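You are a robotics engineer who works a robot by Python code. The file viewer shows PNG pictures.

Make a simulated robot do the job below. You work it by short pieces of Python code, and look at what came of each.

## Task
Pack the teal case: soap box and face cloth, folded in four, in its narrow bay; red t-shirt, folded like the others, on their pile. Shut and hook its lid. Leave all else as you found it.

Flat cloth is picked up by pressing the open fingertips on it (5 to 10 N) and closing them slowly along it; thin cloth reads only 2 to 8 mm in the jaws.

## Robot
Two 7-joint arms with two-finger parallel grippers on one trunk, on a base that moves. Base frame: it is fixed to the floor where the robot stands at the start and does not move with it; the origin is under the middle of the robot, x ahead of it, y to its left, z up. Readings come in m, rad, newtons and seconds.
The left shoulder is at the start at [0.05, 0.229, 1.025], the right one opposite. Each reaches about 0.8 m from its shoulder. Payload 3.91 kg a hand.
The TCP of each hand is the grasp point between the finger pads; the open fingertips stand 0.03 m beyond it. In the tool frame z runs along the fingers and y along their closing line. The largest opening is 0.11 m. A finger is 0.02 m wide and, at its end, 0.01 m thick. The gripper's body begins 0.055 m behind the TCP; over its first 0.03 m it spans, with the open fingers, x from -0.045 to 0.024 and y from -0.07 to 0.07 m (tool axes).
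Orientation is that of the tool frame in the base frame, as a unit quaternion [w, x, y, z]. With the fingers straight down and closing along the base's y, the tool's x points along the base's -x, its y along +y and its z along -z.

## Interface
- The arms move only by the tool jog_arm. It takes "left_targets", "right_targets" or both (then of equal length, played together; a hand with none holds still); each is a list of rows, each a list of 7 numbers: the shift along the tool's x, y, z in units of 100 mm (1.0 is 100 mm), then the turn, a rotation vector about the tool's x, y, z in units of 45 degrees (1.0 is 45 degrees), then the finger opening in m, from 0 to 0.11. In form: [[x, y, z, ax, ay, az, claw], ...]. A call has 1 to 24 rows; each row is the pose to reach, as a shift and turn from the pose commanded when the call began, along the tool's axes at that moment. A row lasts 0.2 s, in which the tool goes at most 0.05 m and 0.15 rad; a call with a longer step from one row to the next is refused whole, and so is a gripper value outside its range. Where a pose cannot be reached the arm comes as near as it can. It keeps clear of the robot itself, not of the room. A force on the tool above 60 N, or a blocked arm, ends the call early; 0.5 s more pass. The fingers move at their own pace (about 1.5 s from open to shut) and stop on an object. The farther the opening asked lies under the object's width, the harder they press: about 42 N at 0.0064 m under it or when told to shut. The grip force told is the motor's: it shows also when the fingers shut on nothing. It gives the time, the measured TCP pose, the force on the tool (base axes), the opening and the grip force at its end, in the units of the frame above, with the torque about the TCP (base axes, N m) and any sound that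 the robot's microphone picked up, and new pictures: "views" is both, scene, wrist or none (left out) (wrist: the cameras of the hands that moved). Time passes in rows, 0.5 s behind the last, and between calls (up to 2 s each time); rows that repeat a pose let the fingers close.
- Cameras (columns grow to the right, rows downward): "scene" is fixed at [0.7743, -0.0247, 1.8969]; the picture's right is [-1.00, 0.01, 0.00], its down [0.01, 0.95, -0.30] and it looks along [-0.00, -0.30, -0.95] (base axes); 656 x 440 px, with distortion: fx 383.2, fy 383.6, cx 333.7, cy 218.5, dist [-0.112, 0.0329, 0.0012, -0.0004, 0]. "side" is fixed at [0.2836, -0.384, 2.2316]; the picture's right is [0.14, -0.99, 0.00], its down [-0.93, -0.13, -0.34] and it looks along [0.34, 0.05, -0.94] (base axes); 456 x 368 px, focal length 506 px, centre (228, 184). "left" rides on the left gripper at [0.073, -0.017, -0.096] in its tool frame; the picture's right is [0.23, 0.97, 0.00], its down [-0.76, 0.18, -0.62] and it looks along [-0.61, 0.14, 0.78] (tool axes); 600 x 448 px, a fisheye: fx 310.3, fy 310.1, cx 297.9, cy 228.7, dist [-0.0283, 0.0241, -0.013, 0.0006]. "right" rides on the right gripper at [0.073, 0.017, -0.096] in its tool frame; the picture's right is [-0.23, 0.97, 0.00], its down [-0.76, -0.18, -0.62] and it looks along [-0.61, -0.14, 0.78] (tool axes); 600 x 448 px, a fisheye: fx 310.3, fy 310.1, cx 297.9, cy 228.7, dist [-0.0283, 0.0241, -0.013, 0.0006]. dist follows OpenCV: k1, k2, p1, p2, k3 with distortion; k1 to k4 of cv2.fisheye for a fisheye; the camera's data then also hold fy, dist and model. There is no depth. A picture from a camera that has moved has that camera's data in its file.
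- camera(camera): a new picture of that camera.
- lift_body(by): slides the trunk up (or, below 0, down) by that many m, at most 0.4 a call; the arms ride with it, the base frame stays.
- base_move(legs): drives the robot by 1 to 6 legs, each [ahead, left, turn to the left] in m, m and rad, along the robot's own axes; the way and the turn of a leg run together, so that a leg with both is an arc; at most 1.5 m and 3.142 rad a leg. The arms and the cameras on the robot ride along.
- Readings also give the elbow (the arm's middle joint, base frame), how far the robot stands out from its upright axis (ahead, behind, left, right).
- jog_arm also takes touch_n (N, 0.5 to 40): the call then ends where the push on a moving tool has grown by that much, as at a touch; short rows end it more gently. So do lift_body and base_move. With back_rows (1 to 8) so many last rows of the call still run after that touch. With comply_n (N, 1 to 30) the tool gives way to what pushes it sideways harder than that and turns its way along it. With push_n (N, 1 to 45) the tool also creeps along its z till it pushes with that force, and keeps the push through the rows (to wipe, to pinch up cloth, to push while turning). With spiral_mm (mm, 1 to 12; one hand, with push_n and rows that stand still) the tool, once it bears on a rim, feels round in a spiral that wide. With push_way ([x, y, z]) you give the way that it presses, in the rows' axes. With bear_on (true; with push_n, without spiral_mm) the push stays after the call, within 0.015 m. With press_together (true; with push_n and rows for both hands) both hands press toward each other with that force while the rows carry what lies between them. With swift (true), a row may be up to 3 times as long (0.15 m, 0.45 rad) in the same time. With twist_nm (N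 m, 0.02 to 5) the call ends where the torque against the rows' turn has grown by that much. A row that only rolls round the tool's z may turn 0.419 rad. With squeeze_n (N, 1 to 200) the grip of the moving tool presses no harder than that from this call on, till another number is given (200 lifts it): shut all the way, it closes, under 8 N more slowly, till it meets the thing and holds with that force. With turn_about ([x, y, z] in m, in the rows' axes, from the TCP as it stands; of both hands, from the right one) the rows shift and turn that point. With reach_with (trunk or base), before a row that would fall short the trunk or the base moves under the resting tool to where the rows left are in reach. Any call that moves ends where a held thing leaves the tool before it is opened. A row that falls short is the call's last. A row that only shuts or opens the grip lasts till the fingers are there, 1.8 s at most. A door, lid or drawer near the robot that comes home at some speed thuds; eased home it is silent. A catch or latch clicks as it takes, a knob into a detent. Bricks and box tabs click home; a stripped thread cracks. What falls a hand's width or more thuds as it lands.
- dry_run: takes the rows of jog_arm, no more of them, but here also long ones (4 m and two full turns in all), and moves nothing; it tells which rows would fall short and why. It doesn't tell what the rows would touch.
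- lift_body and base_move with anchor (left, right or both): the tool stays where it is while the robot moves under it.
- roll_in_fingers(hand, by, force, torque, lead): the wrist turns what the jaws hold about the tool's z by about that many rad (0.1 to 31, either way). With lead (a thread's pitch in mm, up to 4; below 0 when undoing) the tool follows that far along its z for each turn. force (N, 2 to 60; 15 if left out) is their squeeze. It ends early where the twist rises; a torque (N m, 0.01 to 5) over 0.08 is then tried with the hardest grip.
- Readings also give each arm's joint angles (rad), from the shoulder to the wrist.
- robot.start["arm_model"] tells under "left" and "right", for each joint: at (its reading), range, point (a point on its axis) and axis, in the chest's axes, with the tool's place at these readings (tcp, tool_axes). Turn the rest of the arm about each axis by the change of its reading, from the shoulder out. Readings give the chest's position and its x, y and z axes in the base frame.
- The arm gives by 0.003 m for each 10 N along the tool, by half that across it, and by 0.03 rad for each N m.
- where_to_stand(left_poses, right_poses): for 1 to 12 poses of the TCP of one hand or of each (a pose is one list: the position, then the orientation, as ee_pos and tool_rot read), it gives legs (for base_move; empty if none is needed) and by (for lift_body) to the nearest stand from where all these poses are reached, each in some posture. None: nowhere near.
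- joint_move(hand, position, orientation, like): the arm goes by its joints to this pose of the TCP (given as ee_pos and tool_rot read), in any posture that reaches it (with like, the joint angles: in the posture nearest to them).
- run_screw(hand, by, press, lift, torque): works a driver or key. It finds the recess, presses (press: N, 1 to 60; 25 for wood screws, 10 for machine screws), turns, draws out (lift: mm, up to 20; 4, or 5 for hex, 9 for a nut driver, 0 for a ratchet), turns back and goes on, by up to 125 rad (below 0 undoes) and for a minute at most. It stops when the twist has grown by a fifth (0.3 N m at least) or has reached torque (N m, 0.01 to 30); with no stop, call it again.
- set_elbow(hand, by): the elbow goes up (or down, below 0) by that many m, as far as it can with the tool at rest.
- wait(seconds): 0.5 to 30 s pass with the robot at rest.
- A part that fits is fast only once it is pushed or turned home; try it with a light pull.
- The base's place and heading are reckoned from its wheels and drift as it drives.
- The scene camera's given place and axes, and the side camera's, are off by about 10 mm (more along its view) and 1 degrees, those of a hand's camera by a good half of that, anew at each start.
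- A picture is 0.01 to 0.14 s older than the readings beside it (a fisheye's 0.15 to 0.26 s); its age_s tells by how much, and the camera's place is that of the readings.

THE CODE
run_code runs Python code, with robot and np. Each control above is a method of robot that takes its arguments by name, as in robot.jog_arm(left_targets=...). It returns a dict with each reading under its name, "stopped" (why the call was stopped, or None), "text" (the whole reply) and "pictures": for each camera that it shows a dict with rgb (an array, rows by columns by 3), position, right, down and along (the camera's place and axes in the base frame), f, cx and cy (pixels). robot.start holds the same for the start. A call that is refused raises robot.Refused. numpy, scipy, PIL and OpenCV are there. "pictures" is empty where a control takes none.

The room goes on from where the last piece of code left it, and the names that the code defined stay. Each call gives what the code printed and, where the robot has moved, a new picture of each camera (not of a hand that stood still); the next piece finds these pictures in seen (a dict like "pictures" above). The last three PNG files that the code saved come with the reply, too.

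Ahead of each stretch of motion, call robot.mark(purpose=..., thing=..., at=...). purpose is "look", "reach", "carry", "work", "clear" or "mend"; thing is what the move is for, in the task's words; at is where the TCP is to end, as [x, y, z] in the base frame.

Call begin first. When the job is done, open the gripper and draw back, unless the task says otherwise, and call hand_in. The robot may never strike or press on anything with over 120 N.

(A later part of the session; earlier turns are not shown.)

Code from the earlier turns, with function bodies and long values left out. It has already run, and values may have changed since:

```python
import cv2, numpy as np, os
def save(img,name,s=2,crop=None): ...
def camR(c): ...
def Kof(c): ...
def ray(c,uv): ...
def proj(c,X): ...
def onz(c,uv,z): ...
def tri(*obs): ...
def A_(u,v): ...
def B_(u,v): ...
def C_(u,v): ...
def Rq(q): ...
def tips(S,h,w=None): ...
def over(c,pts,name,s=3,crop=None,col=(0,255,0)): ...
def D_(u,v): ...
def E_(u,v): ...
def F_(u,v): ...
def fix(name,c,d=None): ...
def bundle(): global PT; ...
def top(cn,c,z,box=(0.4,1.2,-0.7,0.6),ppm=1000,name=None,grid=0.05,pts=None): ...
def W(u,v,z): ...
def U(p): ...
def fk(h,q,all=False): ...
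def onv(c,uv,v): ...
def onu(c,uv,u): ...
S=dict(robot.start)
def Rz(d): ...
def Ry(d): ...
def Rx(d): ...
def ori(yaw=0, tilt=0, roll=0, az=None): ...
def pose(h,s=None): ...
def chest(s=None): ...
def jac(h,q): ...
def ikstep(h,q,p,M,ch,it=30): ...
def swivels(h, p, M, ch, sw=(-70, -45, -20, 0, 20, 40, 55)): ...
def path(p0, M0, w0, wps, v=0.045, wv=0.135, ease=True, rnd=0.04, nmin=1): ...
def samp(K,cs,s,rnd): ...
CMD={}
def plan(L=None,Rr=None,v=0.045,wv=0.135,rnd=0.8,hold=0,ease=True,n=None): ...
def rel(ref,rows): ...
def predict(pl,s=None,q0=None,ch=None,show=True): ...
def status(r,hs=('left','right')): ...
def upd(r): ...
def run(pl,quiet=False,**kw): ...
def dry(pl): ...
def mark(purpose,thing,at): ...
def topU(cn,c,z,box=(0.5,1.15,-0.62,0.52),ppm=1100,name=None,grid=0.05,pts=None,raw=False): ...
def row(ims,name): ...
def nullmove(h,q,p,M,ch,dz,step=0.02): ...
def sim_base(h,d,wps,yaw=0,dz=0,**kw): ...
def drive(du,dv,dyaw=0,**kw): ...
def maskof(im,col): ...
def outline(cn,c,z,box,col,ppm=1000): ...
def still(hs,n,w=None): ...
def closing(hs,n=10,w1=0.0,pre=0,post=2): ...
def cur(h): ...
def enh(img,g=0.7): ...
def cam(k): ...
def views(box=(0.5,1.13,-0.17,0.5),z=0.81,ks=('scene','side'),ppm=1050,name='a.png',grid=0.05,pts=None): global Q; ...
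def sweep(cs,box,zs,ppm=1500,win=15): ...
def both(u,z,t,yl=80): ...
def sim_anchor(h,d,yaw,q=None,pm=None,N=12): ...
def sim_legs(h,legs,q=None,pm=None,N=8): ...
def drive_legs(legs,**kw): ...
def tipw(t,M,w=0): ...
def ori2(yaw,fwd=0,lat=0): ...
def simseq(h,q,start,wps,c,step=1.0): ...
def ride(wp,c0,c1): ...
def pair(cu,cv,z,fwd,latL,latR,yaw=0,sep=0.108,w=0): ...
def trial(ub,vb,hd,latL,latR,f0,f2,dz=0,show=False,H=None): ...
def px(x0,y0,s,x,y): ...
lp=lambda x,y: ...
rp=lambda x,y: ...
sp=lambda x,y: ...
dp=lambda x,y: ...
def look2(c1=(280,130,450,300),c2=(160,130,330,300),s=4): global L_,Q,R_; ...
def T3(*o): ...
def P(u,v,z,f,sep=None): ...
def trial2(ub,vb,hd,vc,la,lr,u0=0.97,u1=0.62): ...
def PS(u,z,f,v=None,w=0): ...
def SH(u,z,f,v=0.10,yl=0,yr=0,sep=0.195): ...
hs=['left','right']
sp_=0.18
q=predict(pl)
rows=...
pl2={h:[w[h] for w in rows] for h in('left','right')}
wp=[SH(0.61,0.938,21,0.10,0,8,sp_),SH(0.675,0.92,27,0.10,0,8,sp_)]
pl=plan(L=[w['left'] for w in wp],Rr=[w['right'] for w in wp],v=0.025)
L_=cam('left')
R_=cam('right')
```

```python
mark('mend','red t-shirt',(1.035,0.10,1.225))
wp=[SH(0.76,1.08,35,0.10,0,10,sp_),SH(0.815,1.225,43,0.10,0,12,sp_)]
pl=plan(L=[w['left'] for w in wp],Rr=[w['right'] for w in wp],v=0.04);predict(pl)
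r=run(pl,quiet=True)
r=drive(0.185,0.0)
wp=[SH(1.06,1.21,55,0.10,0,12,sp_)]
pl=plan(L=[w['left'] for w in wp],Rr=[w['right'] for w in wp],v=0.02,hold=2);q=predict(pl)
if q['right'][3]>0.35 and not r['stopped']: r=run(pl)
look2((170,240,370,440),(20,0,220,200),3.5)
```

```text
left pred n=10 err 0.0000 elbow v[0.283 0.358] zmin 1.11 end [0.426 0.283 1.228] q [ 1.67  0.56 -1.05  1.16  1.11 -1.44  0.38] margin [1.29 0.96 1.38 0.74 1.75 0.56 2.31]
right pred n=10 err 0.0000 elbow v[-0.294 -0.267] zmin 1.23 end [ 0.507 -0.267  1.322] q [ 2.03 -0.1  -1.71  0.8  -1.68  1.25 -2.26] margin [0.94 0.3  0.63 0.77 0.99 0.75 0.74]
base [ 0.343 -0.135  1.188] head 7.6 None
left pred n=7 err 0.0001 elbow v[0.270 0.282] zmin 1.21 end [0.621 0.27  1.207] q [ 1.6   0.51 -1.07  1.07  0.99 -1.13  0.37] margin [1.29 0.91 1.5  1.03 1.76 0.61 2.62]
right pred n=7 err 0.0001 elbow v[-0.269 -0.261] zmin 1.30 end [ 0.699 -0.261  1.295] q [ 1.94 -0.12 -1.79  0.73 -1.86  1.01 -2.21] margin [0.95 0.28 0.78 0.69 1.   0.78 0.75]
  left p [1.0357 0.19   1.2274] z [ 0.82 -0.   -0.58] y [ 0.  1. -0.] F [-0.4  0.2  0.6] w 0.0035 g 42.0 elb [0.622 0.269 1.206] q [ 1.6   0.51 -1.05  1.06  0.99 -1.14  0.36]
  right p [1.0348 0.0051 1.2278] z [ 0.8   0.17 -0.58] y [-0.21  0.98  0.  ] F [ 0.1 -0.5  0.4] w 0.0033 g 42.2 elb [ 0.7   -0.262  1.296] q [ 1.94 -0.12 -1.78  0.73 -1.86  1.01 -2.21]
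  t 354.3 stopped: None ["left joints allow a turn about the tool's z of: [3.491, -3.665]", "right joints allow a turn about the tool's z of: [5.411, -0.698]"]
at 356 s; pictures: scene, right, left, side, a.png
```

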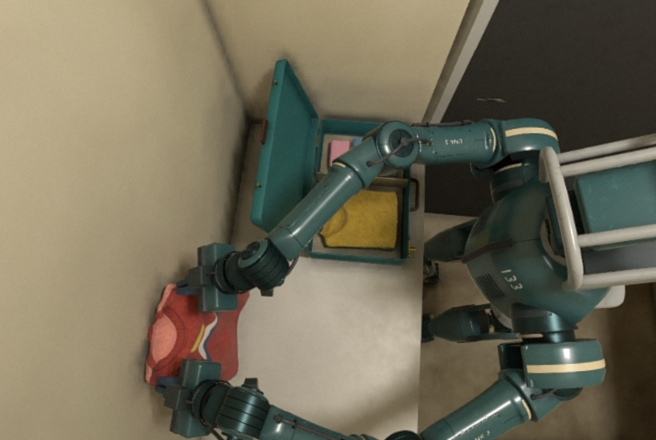

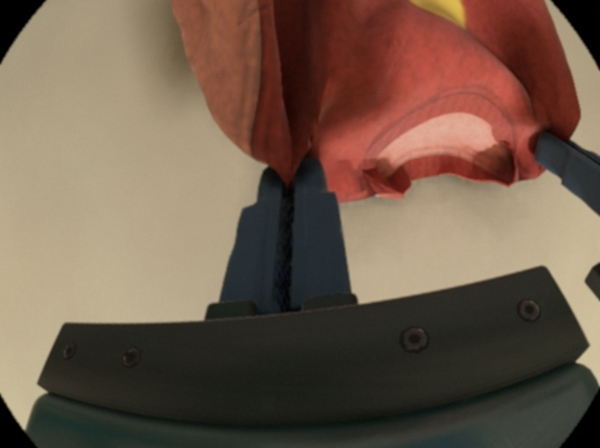

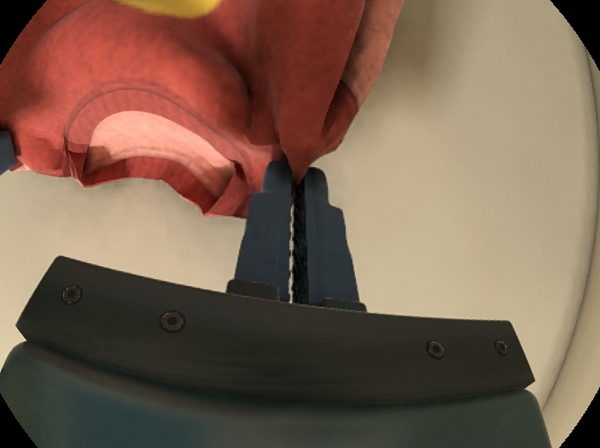

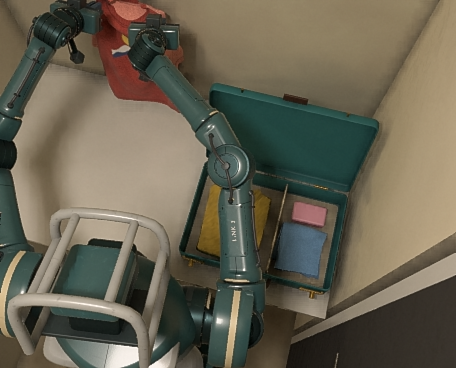

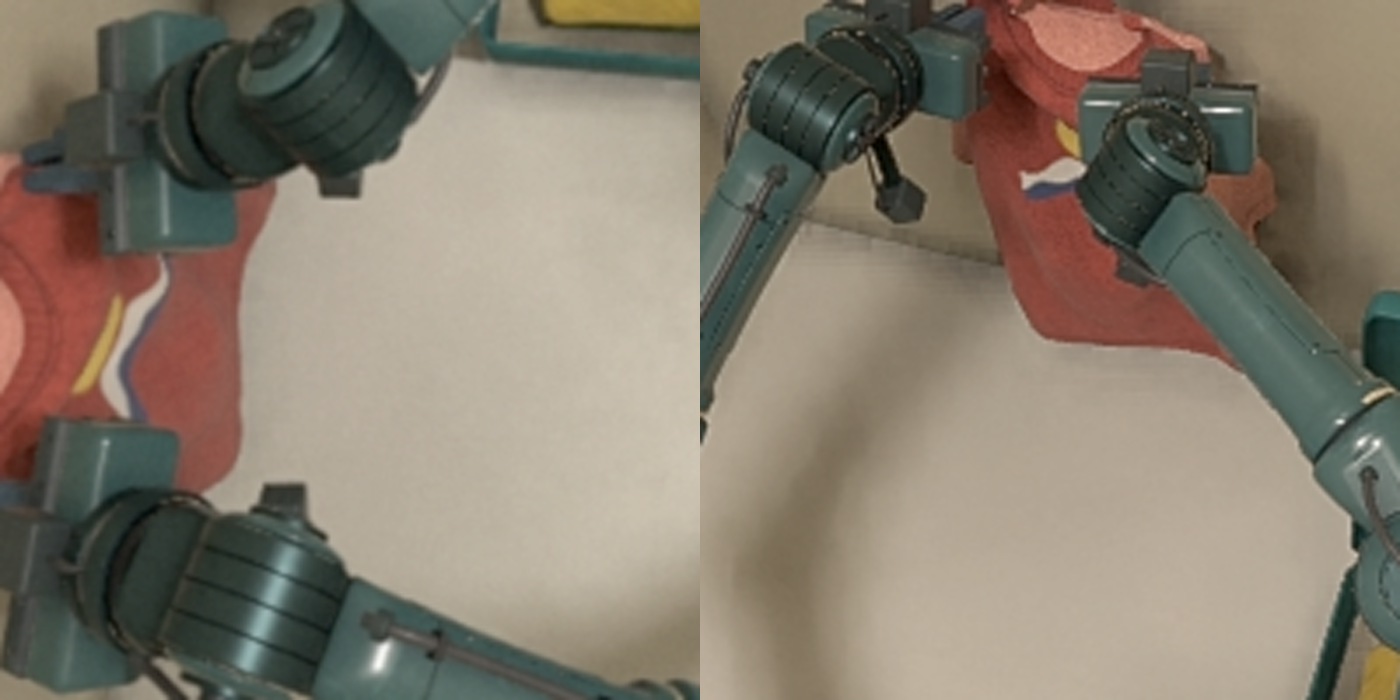

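```python
rows=[SH(0.968,1.175,50,0.1,0,12,sp_),SH(0.897,1.105,46,0.1,0,11,sp_),SH(0.842,1.04,42,0.1,0,10,sp_),SH(0.795,0.982,39,0.1,0,9,sp_),SH(0.762,0.942,37,0.1,0,8,sp_),SH(0.75,0.925,36,0.1,0,8,sp_)]
pl2={h:[w[h] for w in rows] for h in('left','right')};predict(pl2)
mark('mend','red t-shirt',(0.733,0.10,0.95))
r=run(pl2,swift=True)
views((0.55,1.12,-0.15,0.35),0.805,ppm=1280)
L_=cam('left');R_=cam('right')
row([enh(L_['rgb'],0.8),enh(R_['rgb'],0.8)],'c.png')
```

```text
left pred n=6 err 0.0001 elbow v[0.329 0.401] zmin 1.13 end [0.408 0.401 1.134] q [ 0.93  1.3  -1.21  2.3   0.76 -1.1   0.99] margin [1.47 1.16 1.36 0.22 1.85 0.7  2.01]
right pred n=6 err 0.0001 elbow v[-0.313 -0.259] zmin 1.24 end [ 0.714 -0.259  1.24 ] q [ 1.77 -0.13 -2.    1.8  -2.09  1.34 -1.06] margin [0.94 0.27 0.57 0.71 0.78 0.67 1.13]
  left p [0.7317 0.1903 0.9495] z [ 0.59 -0.   -0.81] y [ 0.  1. -0.] F [0.2 0.  0.4] w 0.0035 g 42.5 elb [0.407 0.401 1.133] q [ 0.93  1.3  -1.2   2.3   0.77 -1.1   0.99]
  right p [0.7315 0.0079 0.9496] z [ 0.58  0.08 -0.81] y [-0.13  0.99  0.  ] F [ 0.  -0.4  0.6] w 0.0033 g 42.0 elb [ 0.714 -0.259  1.239] q [ 1.77 -0.13 -1.99  1.81 -2.09  1.35 -1.06]
  t 358.0 stopped: None ["left joints allow a turn about the tool's z of: [4.014, -2.094]", "right joints allow a turn about the tool's z of: [4.712, -2.094]"]
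at 358 s; pictures: scene, right, left, side, a.png, c.png
```

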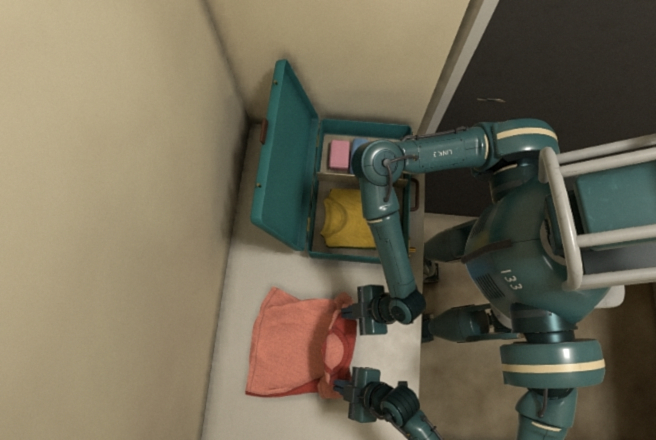

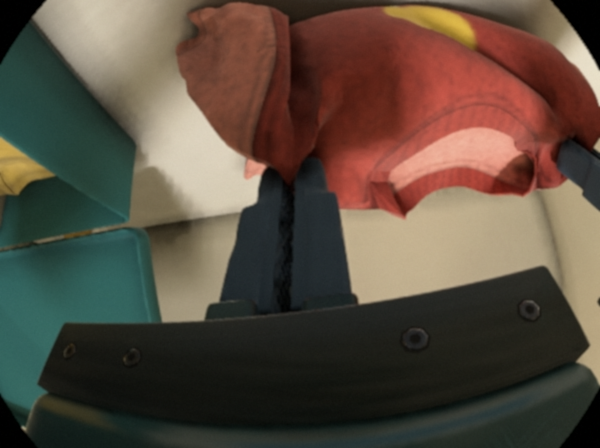

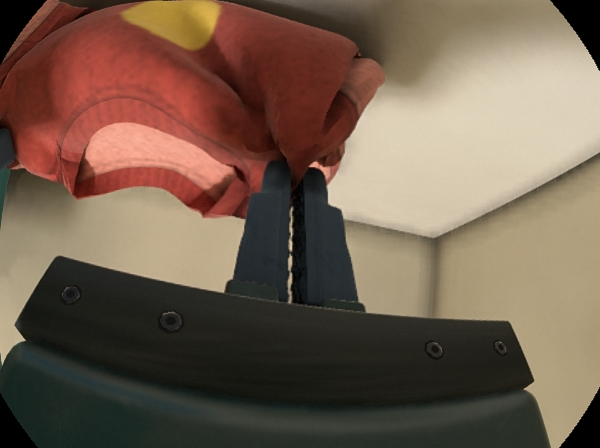

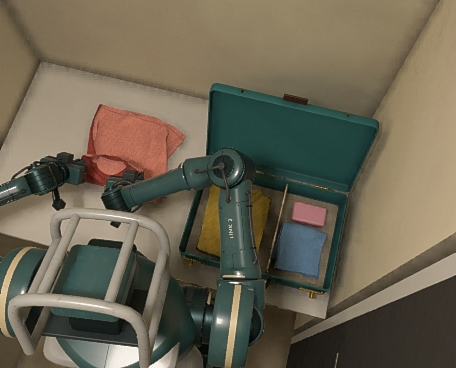

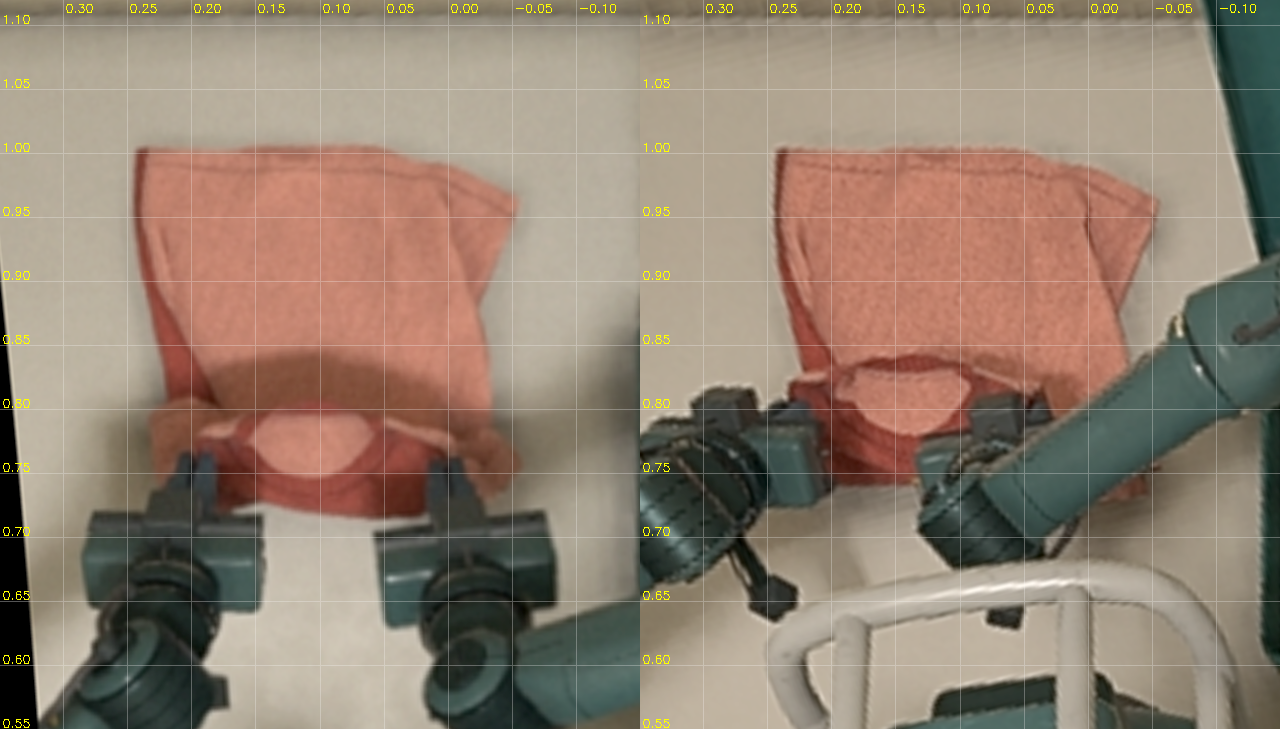

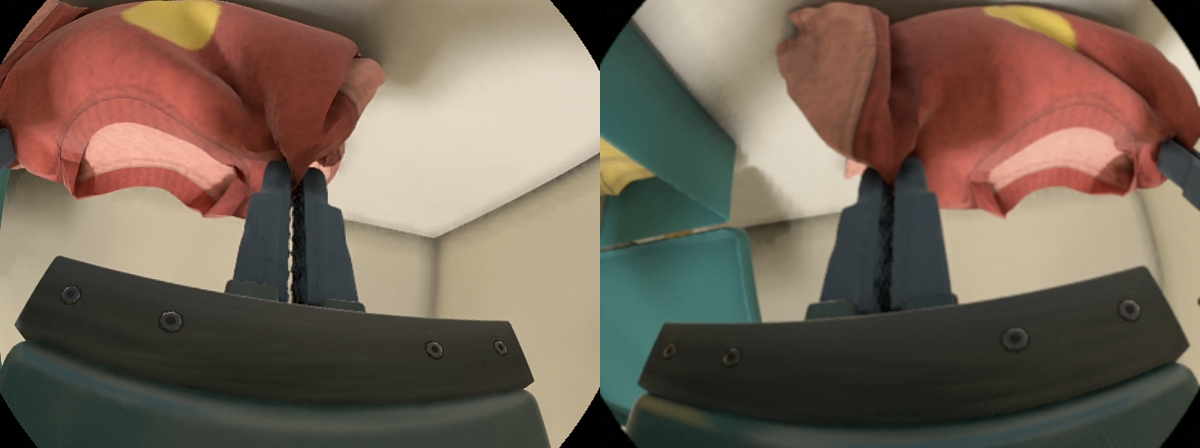

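```python
d=[SH(0.69,0.905,46,0.10,0,6,sp_),SH(0.62,0.85,58,0.10,0,4,sp_),SH(0.56,0.828,68,0.10,0,2,sp_)]
for leg in[(-0.24,0,0),(-0.22,0.02,0),(-0.24,0.03,-5)]:
  for h in hs:
    q,c=sim_legs(h,[leg]);q1,E,e,m=simseq(h,q,cur(h),[w[h] for w in d],c);print('   ',leg,round(e,4),E[:,1].min().round(3),E[:,1].max().round(3),m.round(2),q1.round(2))
```

```text
left anchor err 0.0000 elbow v[0.300 0.394] [0.341 0.3   1.097] [ 1.19  0.64 -1.19  1.28  0.95 -1.05  0.51]
    (-0.24, 0, 0) 0.0001 0.326 0.365 [1.4  1.16 1.37 0.55 2.04 1.03 1.34] [ 0.25  1.05 -0.99  1.96 -0.6  -0.68  1.66]
right anchor err 0.0001 elbow v[-0.281 -0.257] [ 0.478 -0.257  1.19 ] [ 1.61 -0.13 -2.    0.91 -1.89  0.97 -1.88]
    (-0.24, 0, 0) 0.0001 -0.266 -0.194 [1.31 0.02 0.16 1.06 0.2  0.4  1.42] [ 1.39 -0.38 -2.4   1.44 -2.66  1.6  -0.69]
left anchor err 0.0000 elbow v[0.327 0.397] [0.353 0.327 1.094] [ 1.16  0.67 -1.2   1.41  0.9  -1.09  0.61]
    (-0.22, 0.02, 0) 0.0001 0.35 0.386 [1.43 1.18 1.36 0.49 2.1  0.98 1.3 ] [ 0.28  1.06 -1.09  2.03 -0.65 -0.78  1.7 ]
right anchor err 0.0000 elbow v[-0.280 -0.265] [ 0.505 -0.265  1.206] [ 1.66 -0.04 -2.03  1.12 -1.94  0.98 -1.75]
    (-0.22, 0.02, 0) 0.0002 -0.268 -0.183 [1.28 0.06 0.16 0.94 0.18 0.32 1.53] [ 1.38 -0.34 -2.4   1.55 -2.69  1.69 -0.66]
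left anchor err 0.0000 elbow v[0.333 0.398] [0.356 0.333 1.097] [ 1.15  0.75 -1.18  1.42  0.9  -1.09  0.64]
    (-0.24, 0.03, -5) 0.0002 0.356 0.398 [1.44 1.26 1.37 0.48 2.1  0.99 1.22] [ 0.29  1.11 -1.13  2.03 -0.65 -0.85  1.78]
right anchor err 0.0001 elbow v[-0.280 -0.249] [ 0.463 -0.249  1.189] [ 1.6  -0.17 -1.99  0.9  -1.88  0.94 -1.94]
    (-0.24, 0.03, -5) 0.0001 -0.26 -0.196 [1.31 0.04 0.16 1.02 0.13 0.42 1.38] [ 1.39 -0.36 -2.4   1.49 -2.73  1.59 -0.71]
at 358 s; pictures: none, as the robot has not moved
```

```python
mark('mend','red t-shirt',(0.533,0.10,0.84))
r=drive(-0.22,0.02,0,anchor='both')
d=[SH(0.685,0.902,46,0.10,0,6,sp_),SH(0.615,0.85,57,0.10,0,4,sp_),SH(0.56,0.828,65,0.10,0,2,sp_+0.004)]
pl=plan(L=[w['left'] for w in d],Rr=[w['right'] for w in d],v=0.03);predict(pl);dry(pl)
if not r['stopped']: r=run(pl)
views((0.48,1.05,-0.15,0.35),0.805,ppm=1280)
L_=cam('left');R_=cam('right')
row([enh(L_['rgb'],0.6),enh(R_['rgb'],0.6)],'c.png')
```

```text
base [ 0.125 -0.115  1.188] head 7.6 None
left pred n=9 err 0.0001 elbow v[0.338 0.391] zmin 1.04 end [0.17  0.391 1.04 ] q [ 0.34  1.09 -1.14  2.05 -0.54 -0.79  1.66] margin [1.49 1.13 1.34 0.46 2.01 0.95 1.35]
right pred n=9 err 0.0001 elbow v[-0.269 -0.190] zmin 1.12 end [ 0.472 -0.19   1.124] q [ 1.4  -0.31 -2.37  1.59 -2.67  1.66 -0.68] margin [1.29 0.09 0.2  0.92 0.2  0.35 1.37]
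left dry: every row is in reach
right dry: every row is in reach
  left p [0.5333 0.1921 0.8415] z [ 0.91 -0.01 -0.42] y [ 0.  1. -0.] F [ 0.7 -0.   3.5] w 0.0035 g 42.0 elb [0.166 0.39  1.038] q [ 0.31  1.09 -1.1   2.05 -0.54 -0.77  1.65]
  right p [0.5332 0.008  0.841 ] z [ 0.91  0.03 -0.42] y [-0.03  1.    0.  ] F [-0.1 -0.6  0.9] w 0.0033 g 41.8 elb [ 0.473 -0.191  1.124] q [ 1.4  -0.31 -2.36  1.58 -2.67  1.66 -0.68]
  t 365.9 stopped: None ["left joints allow a turn about the tool's z of: [5.236, -3.491]", "right joints allow a turn about the tool's z of: [3.84, -2.443]"]
at 366 s; pictures: scene, right, left, side, a.png, c.png
```

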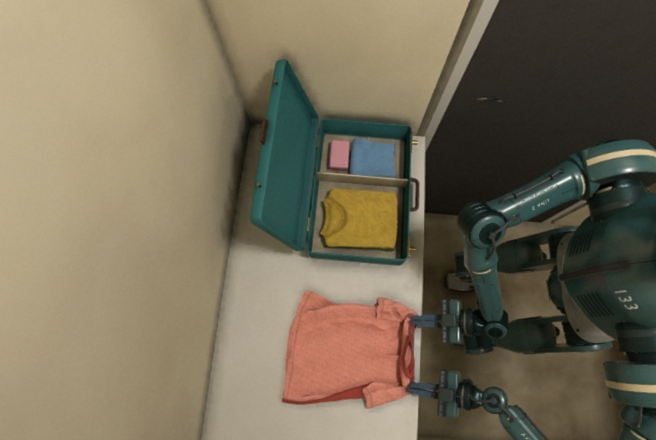

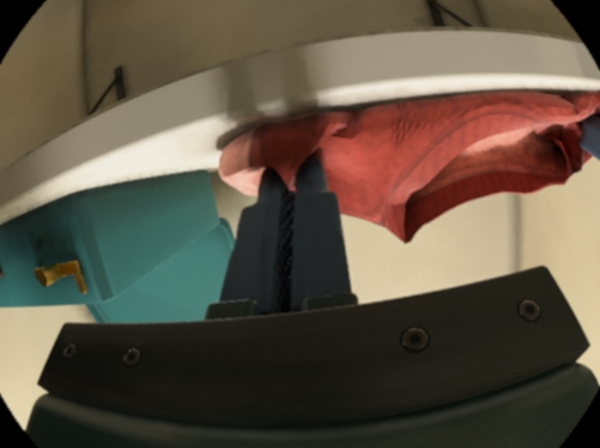

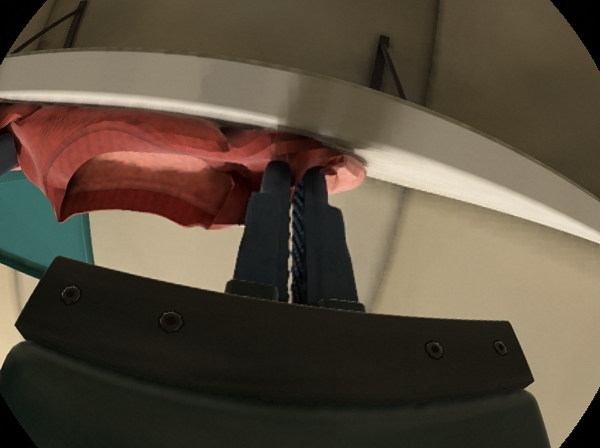

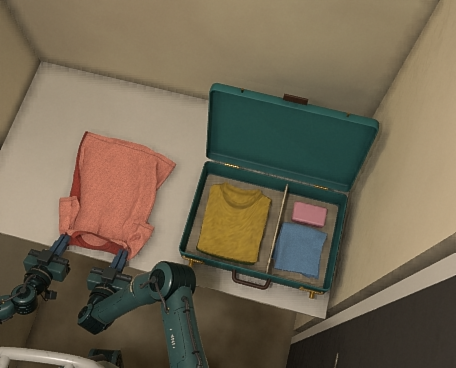

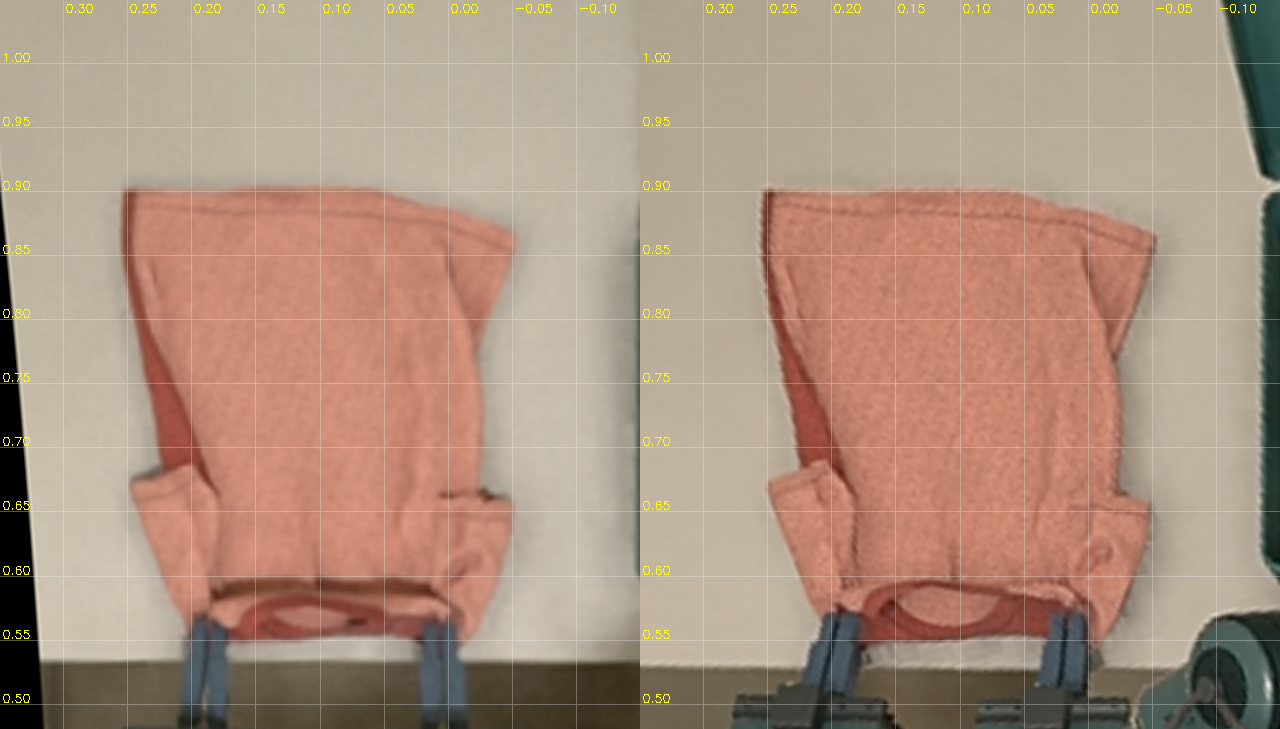

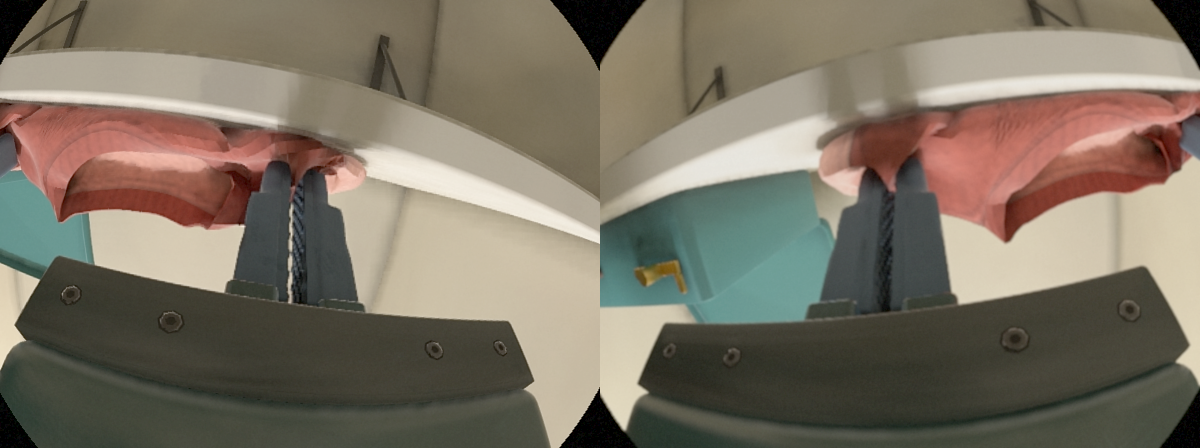

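```python
pL,ML,_=cur('left');pR,MR,_=cur('right')
mark('clear','red t-shirt',(0.52,0.10,0.94))
p0=still(hs,2,w=0.025)
L=[(pL-0.04*ML[:,2]+[0,0.005,0.004],ML,0.03),tipw((0.52,0.215,0.91),ori(0,35),0.036)]
Rr=[(pR-0.04*MR[:,2]+[0,-0.005,0.004],MR,0.03),tipw((0.52,-0.025,0.91),ori(0,35),0.036)]
pl=plan(L=L,Rr=Rr,v=0.035);predict(pl);dry(pl)
r=run({h:p0[h]+pl[h] for h in hs})
views((0.44,0.96,-0.13,0.33),0.805,ppm=1400)
L_=cam('left');R_=cam('right')
row([enh(L_['rgb'],0.7),enh(R_['rgb'],0.7)],'c.png')
```

```text
left pred n=7 err 0.0000 elbow v[0.395 0.421] zmin 1.05 end [0.177 0.421 1.123] q [ 0.73  1.31 -1.05  2.31  0.73 -1.09  0.97] margin [1.41 1.24 1.46 0.19 2.13 0.91 1.33]
right pred n=7 err 0.0000 elbow v[-0.280 -0.190] zmin 1.13 end [ 0.511 -0.28   1.197] q [ 1.62  0.02 -1.94  1.95 -2.19  1.54 -0.96] margin [1.34 0.09 0.21 0.56 0.2  0.24 2.04]
left dry: every row is in reach
right dry: every row is in reach
  left p [0.5035 0.2147 0.9339] z [ 0.57  0.   -0.82] y [-0.  1.  0.] F [-0.3  0.1  0.4] w 0.0341 g 0.0 elb [0.178 0.421 1.121] q [ 0.72  1.31 -1.04  2.31  0.73 -1.1   0.96]
  right p [ 0.504  -0.0244  0.9346] z [ 0.57  0.   -0.82] y [-0.  1.  0.] F [-0.2 -0.4  1. ] w 0.0372 g 0.0 elb [ 0.511 -0.282  1.195] q [ 1.62  0.02 -1.93  1.94 -2.19  1.54 -0.98]
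  t 369.5 stopped: None ["left joints allow a turn about the tool's z of: [4.014, -2.094]", "right joints allow a turn about the tool's z of: [4.538, -2.269]"]
at 370 s; pictures: scene, right, left, side, a.png, c.png
```

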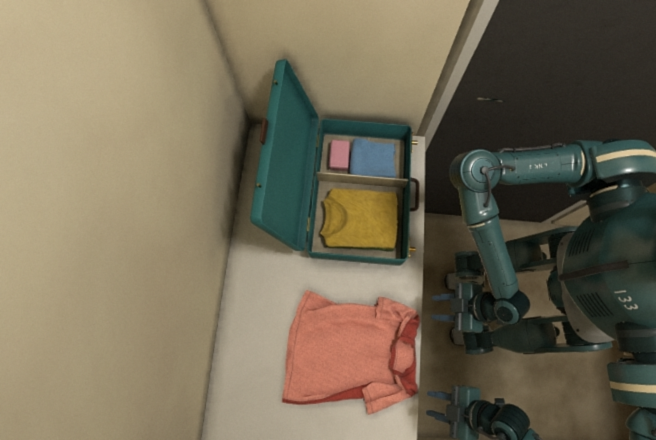

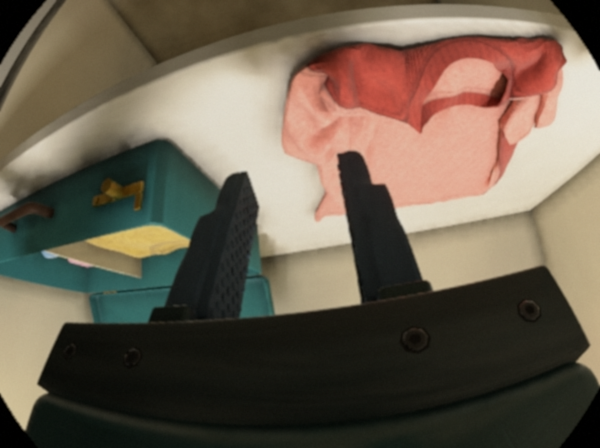

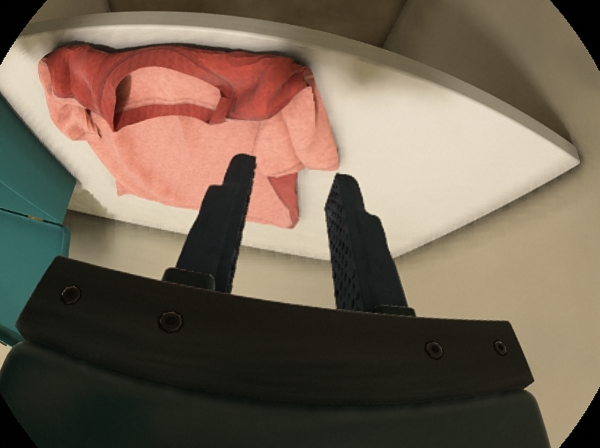

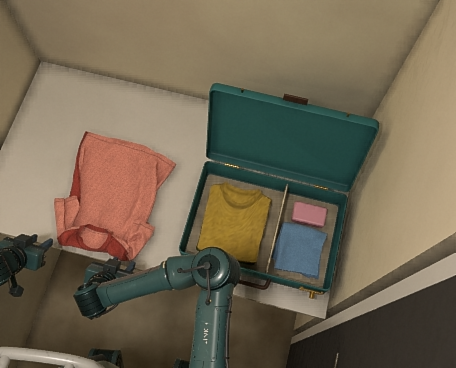

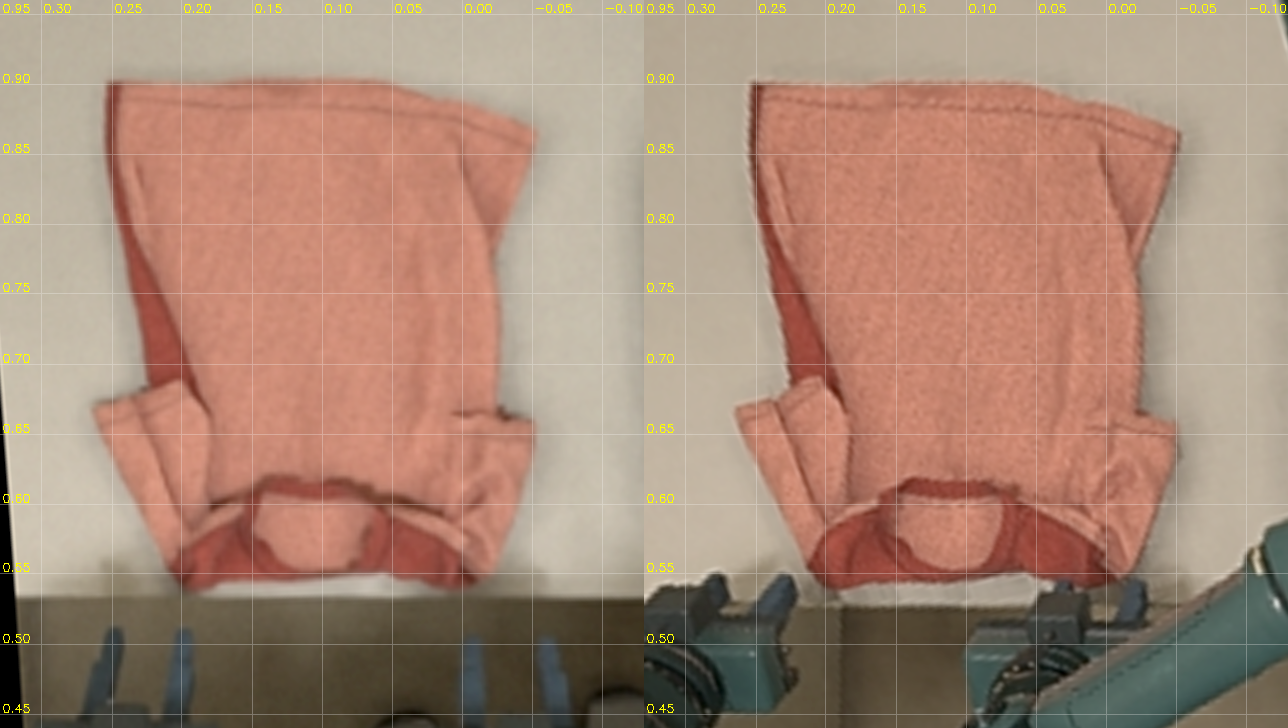

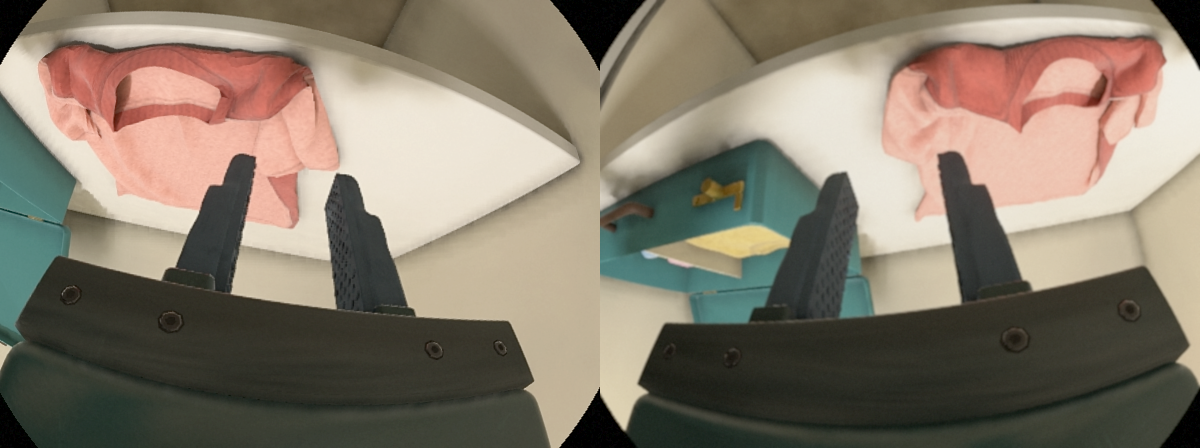

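```python
CV=0.105
Lw=[tipw((0.648,0.247,0.87),ori(0,5),0.03),tipw((0.655,0.247,0.805),ori(0,5),0.03),tipw((0.61,0.29,0.84),ori(20,5,roll=5)),tipw((0.565,0.32,0.83),ori(35,5,roll=8)),
    tipw((0.565,0.27,0.90),ori(20,5,roll=5)),tipw((0.565,0.19,0.93),ori(5,5,roll=5)),tipw((0.565,0.11,0.895),ori(-5,5,roll=10)),tipw((0.57,0.058,0.83),ori(-12,5,roll=15))]
Rw=[tipw((0.638,-0.036,0.87),ori(0,5),0.03),tipw((0.645,-0.036,0.805),ori(0,5),0.03),tipw((0.605,-0.08,0.84),ori(-20,5,roll=-5)),tipw((0.565,-0.11,0.83),ori(-35,5,roll=-8)),
    tipw((0.565,-0.06,0.90),ori(-20,5,roll=0)),tipw((0.565,0.02,0.93),ori(-5,5,roll=5)),tipw((0.565,0.10,0.895),ori(5,5,roll=5)),tipw((0.57,0.152,0.83),ori(12,5,roll=5))]
c0=chest()
for du,dv,dy in[(0,0,0),(0.06,0,0),(0.06,0,10),(0.08,0.02,15),(0.05,-0.02,15)]:
    c1=(c0[0]+[du,dv,0],Rz(dy)@c0[1])
    for h,ws in(('left',Lw),('right',Rw)):
        q=np.array(S[h+'_joint angles'])
        if h=='right': q,_=nullmove(h,q,*cur(h)[:2],c0,-0.10)
        q1,E,e,m=simseq(h,q,ride(cur(h),c0,c1),ws,c1);print((du,dv,dy),h,round(e,4),E[:,1].min().round(3),E[:,1].max().round(3),E[:,2].min().round(2),m.round(2))
```

```text
(0, 0, 0) left 0.0001 0.261 0.41 1.04 [1.87 0.83 1.2  0.4  1.71 0.21 2.02]
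(0, 0, 0) right 0.0503 -0.359 -0.168 1.07 [1.67 0.02 0.97 0.56 0.51 0.29 0.87]
(0.06, 0, 0) left 0.0 0.282 0.414 1.03 [1.94 0.91 1.18 0.35 1.67 0.17 1.92]
(0.06, 0, 0) right 0.0057 -0.365 -0.168 1.05 [1.71 0.02 0.97 0.63 0.51 0.22 1.1 ]
(0.06, 0, 10) left 0.0001 0.267 0.415 1.03 [1.87 0.7  1.13 0.36 1.73 0.17 2.04]
(0.06, 0, 10) right 0.0 -0.367 -0.171 1.05 [1.71 0.25 0.97 0.54 0.5  0.23 1.26]
(0.08, 0.02, 15) left 0.0001 0.27 0.431 1.03 [1.87 0.58 1.08 0.34 1.76 0.14 2.  ]
(0.08, 0.02, 15) right 0.0 -0.366 -0.168 1.05 [1.72 0.43 0.97 0.36 0.49 0.22 1.42]
(0.05, -0.02, 15) left 0.0002 0.248 0.392 1.04 [1.83 0.64 1.12 0.37 1.75 0.2  2.15]
(0.05, -0.02, 15) right 0.0 -0.368 -0.171 1.05 [1.71 0.3  0.97 0.55 0.49 0.23 1.27]
at 370 s; pictures: none, as the robot has not moved
```

```python
mark('reach','red t-shirt',(0.648,0.105,0.87))
r=upd(robot.set_elbow(hand='right',by=-0.10));CMD['right']=(None,None,CMD['right'][2])
r=drive(0.05,-0.015,15)
pl=plan(L=[tipw((0.64,0.249,0.885),ori(0,5),0.032),tipw((0.651,0.247,0.845),ori(0,5),0.032)],Rr=[tipw((0.632,-0.036,0.885),ori(0,5),0.032),tipw((0.641,-0.036,0.845),ori(0,5),0.032)],v=0.04);predict(pl);dry(pl)
r=run(pl)
L_=cam('left');R_=cam('right')
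row([enh(topU('left',L_,0.808,(0.57,0.73,0.16,0.32),4000,grid=0.02),0.8),enh(topU('right',R_,0.808,(0.57,0.73,-0.11,0.05),4000,grid=0.02),0.8)],'a.png')
row([enh(L_['rgb'],0.8),enh(R_['rgb'],0.8)],'c.png')
```

```text
base [ 0.174 -0.13   1.188] head 22.2 None
left pred n=7 err 0.0001 elbow v[0.305 0.400] zmin 1.07 end [0.337 0.305 1.073] q [ 1.14  0.43 -1.19  1.15  1.12 -1.49  0.26] margin [1.81 0.83 1.37 0.28 1.73 0.46 2.11]
right pred n=7 err 0.0000 elbow v[-0.336 -0.236] zmin 1.08 end [ 0.597 -0.335  1.077] q [ 1.16  0.46 -1.43  1.65 -2.02  1.55 -1.59] margin [1.7  0.55 0.94 0.56 0.45 0.22 1.41]
left dry: every row is in reach
right dry: every row is in reach
  left p [0.6485 0.2467 0.8752] z [ 0.09  0.   -1.  ] y [-0.  1.  0.] F [-0.4 -0.3  0.4] w 0.0312 g 0.0 elb [0.338 0.304 1.07 ] q [ 1.13  0.43 -1.18  1.15  1.1  -1.5   0.26]
  right p [ 0.6385 -0.0361  0.8743] z [ 0.09  0.   -1.  ] y [-0.  1.  0.] F [0.  0.  0.8] w 0.031 g 0.0 elb [ 0.603 -0.335  1.091] q [ 1.22  0.47 -1.5   1.65 -1.98  1.5  -1.57]
  t 373.8 stopped: None ["left joints allow a turn about the tool's z of: [3.316, -3.491]", "right joints allow a turn about the tool's z of: [5.061, -1.396]"]
at 374 s; pictures: scene, right, left, side, a.png, c.png
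```

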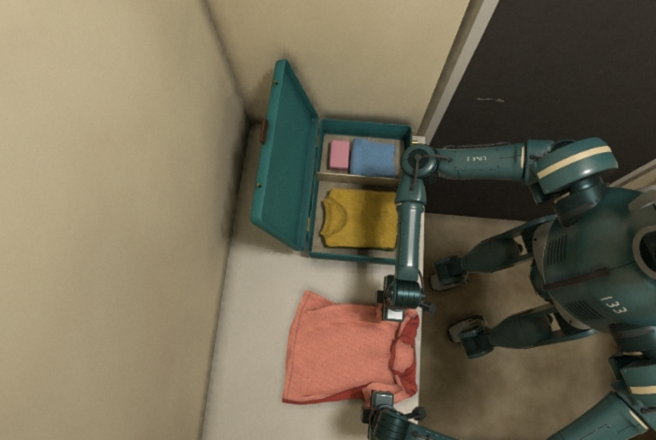

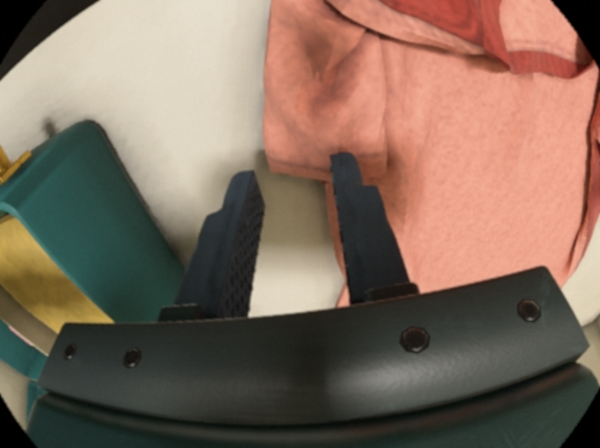

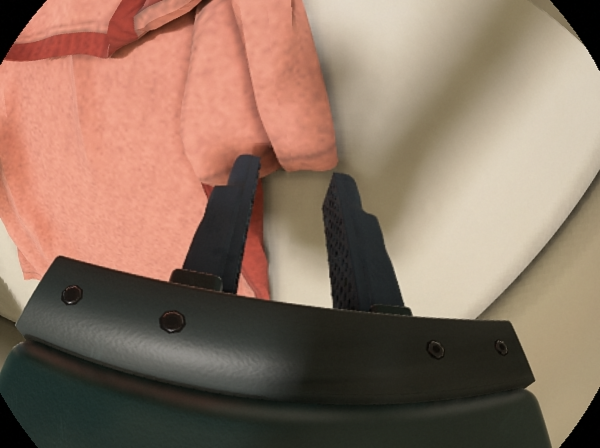

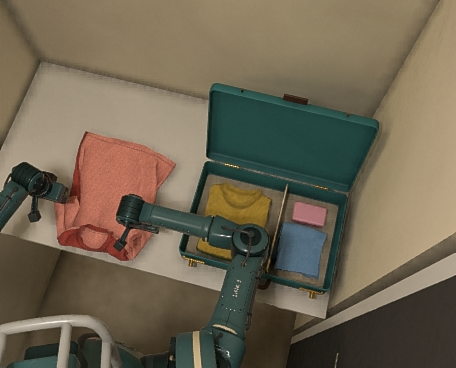

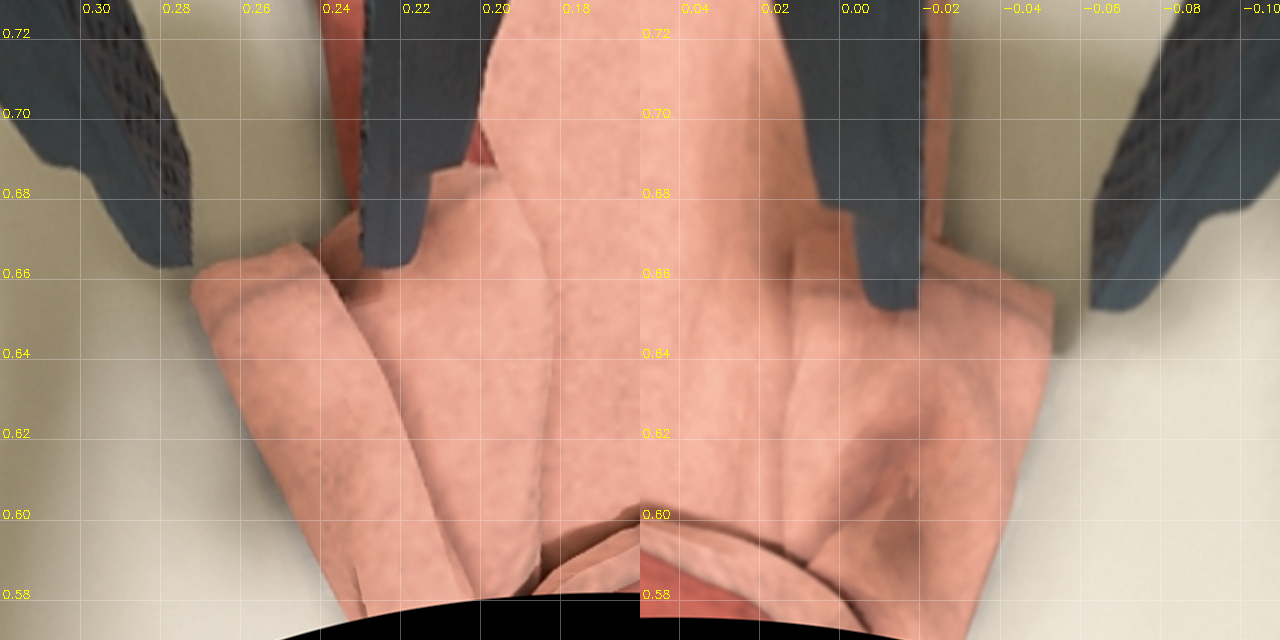

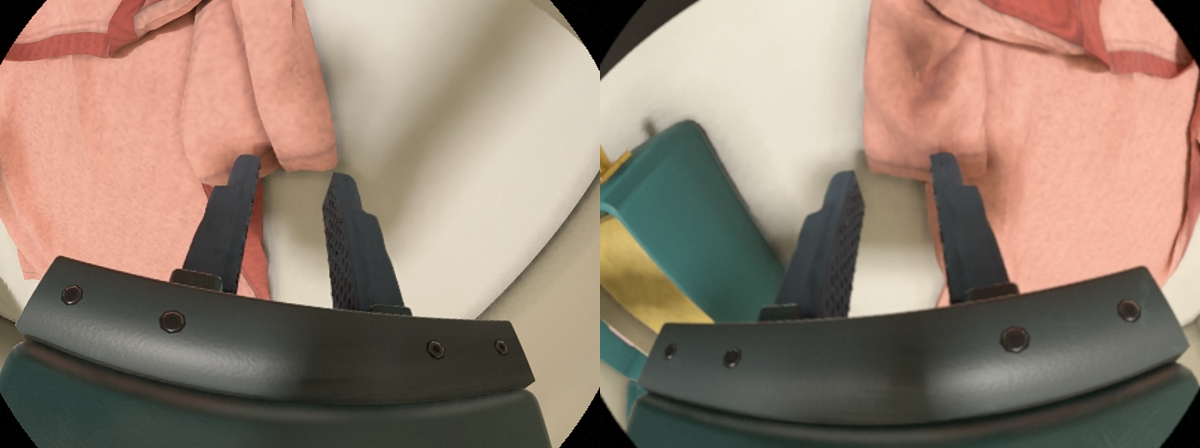

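```python
pl=plan(L=[tipw((0.648,0.258,0.81),ori(0,5),0.034)],Rr=[tipw((0.640,-0.045,0.81),ori(0,5),0.034)],v=0.018)
r=run(pl,quiet=True)
r=run(still(hs,5),push_n=4)
r=run(closing(hs,n=2,post=0),push_n=4)
mark('work','red t-shirt',(0.60,0.105,0.875))
pl=plan(L=[tipw((0.64,0.268,0.83),ori(5,5)),tipw((0.605,0.295,0.85),ori(20,5,roll=4))],Rr=[tipw((0.633,-0.055,0.83),ori(-5,5)),tipw((0.60,-0.082,0.85),ori(-20,5,roll=-4))],v=0.018);predict(pl)
r=run(pl)
views((0.44,0.96,-0.15,0.36),0.81,ppm=1280)
L_=cam('left');R_=cam('right')
row([enh(L_['rgb'],0.8),enh(R_['rgb'],0.8)],'c.png')
```

```text
left p [0.6464 0.2583 0.8374] z [ 0.09  0.   -1.  ] y [-0.  1.  0.] F [-0.6 -0.2  4. ] w 0.0341 g 0.0 elb [0.334 0.3   1.056] q [ 1.08  0.42 -1.18  1.07  1.08 -1.42  0.2 ]
  right p [ 0.6375 -0.0449  0.8365] z [ 0.09  0.   -1.  ] y [0. 1. 0.] F [-0.1 -0.3  1.5] w 0.0341 g 0.5 elb [ 0.596 -0.341  1.075] q [ 1.16  0.48 -1.54  1.62 -2.03  1.43 -1.58]
  t 376.2 stopped: None ["left joints allow a turn about the tool's z of: [3.142, -3.491]", "right joints allow a turn about the tool's z of: [5.061, -1.396]"]
  left p [0.6466 0.2583 0.8375] z [ 0.08 -0.01 -1.  ] y [ 0.    1.   -0.01] F [-0.8 -0.9  4.1] w 0.0033 g 41.8 elb [0.334 0.299 1.056] q [ 1.08  0.41 -1.18  1.06  1.09 -1.42  0.19]
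  right p [ 0.6375 -0.0453  0.8347] z [ 0.09  0.   -1.  ] y [0.01 1.   0.  ] F [-0.   0.4  3.5] w 0.0037 g 35.5 elb [ 0.596 -0.341  1.074] q [ 1.16  0.48 -1.54  1.62 -2.04  1.42 -1.57]
  t 382.3 stopped: None ["left joints allow a turn about the tool's z of: [3.142, -3.491]", "right joints allow a turn about the tool's z of: [5.061, -1.396]"]
left pred n=6 err 0.0002 elbow v[0.302 0.336] zmin 1.06 end [0.298 0.336 1.068] q [ 1.08  0.58 -1.15  1.33  1.04 -1.57  0.62] margin [1.88 0.83 1.39 1.05 1.78 0.44 2.38]
right pred n=6 err 0.0002 elbow v[-0.361 -0.344] zmin 1.08 end [ 0.598 -0.361  1.085] q [ 1.18  0.55 -1.49  1.84 -1.97  1.64 -1.12] margin [1.78 0.89 1.03 0.67 0.83 0.37 1.46]
  left p [0.6023 0.2917 0.8799] z [ 0.06  0.1  -0.99] y [-0.35  0.93  0.08] F [-0.6 -0.5  0.2] w 0.0033 g 42.6 elb [0.297 0.335 1.066] q [ 1.07  0.58 -1.13  1.34  1.02 -1.58  0.62]
  right p [ 0.5999 -0.0786  0.8803] z [ 0.05 -0.09 -0.99] y [ 0.34  0.94 -0.07] F [ 0.3 -0.3  0.8] w 0.0037 g 36.0 elb [ 0.599 -0.36   1.086] q [ 1.19  0.55 -1.49  1.83 -1.96  1.64 -1.13]
  t 384.2 stopped: None ["left joints allow a turn about the tool's z of: [3.665, -3.316]", "right joints allow a turn about the tool's z of: [4.363, -1.92]"]
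at 384 s; pictures: scene, right, left, side, a.png, c.png
```

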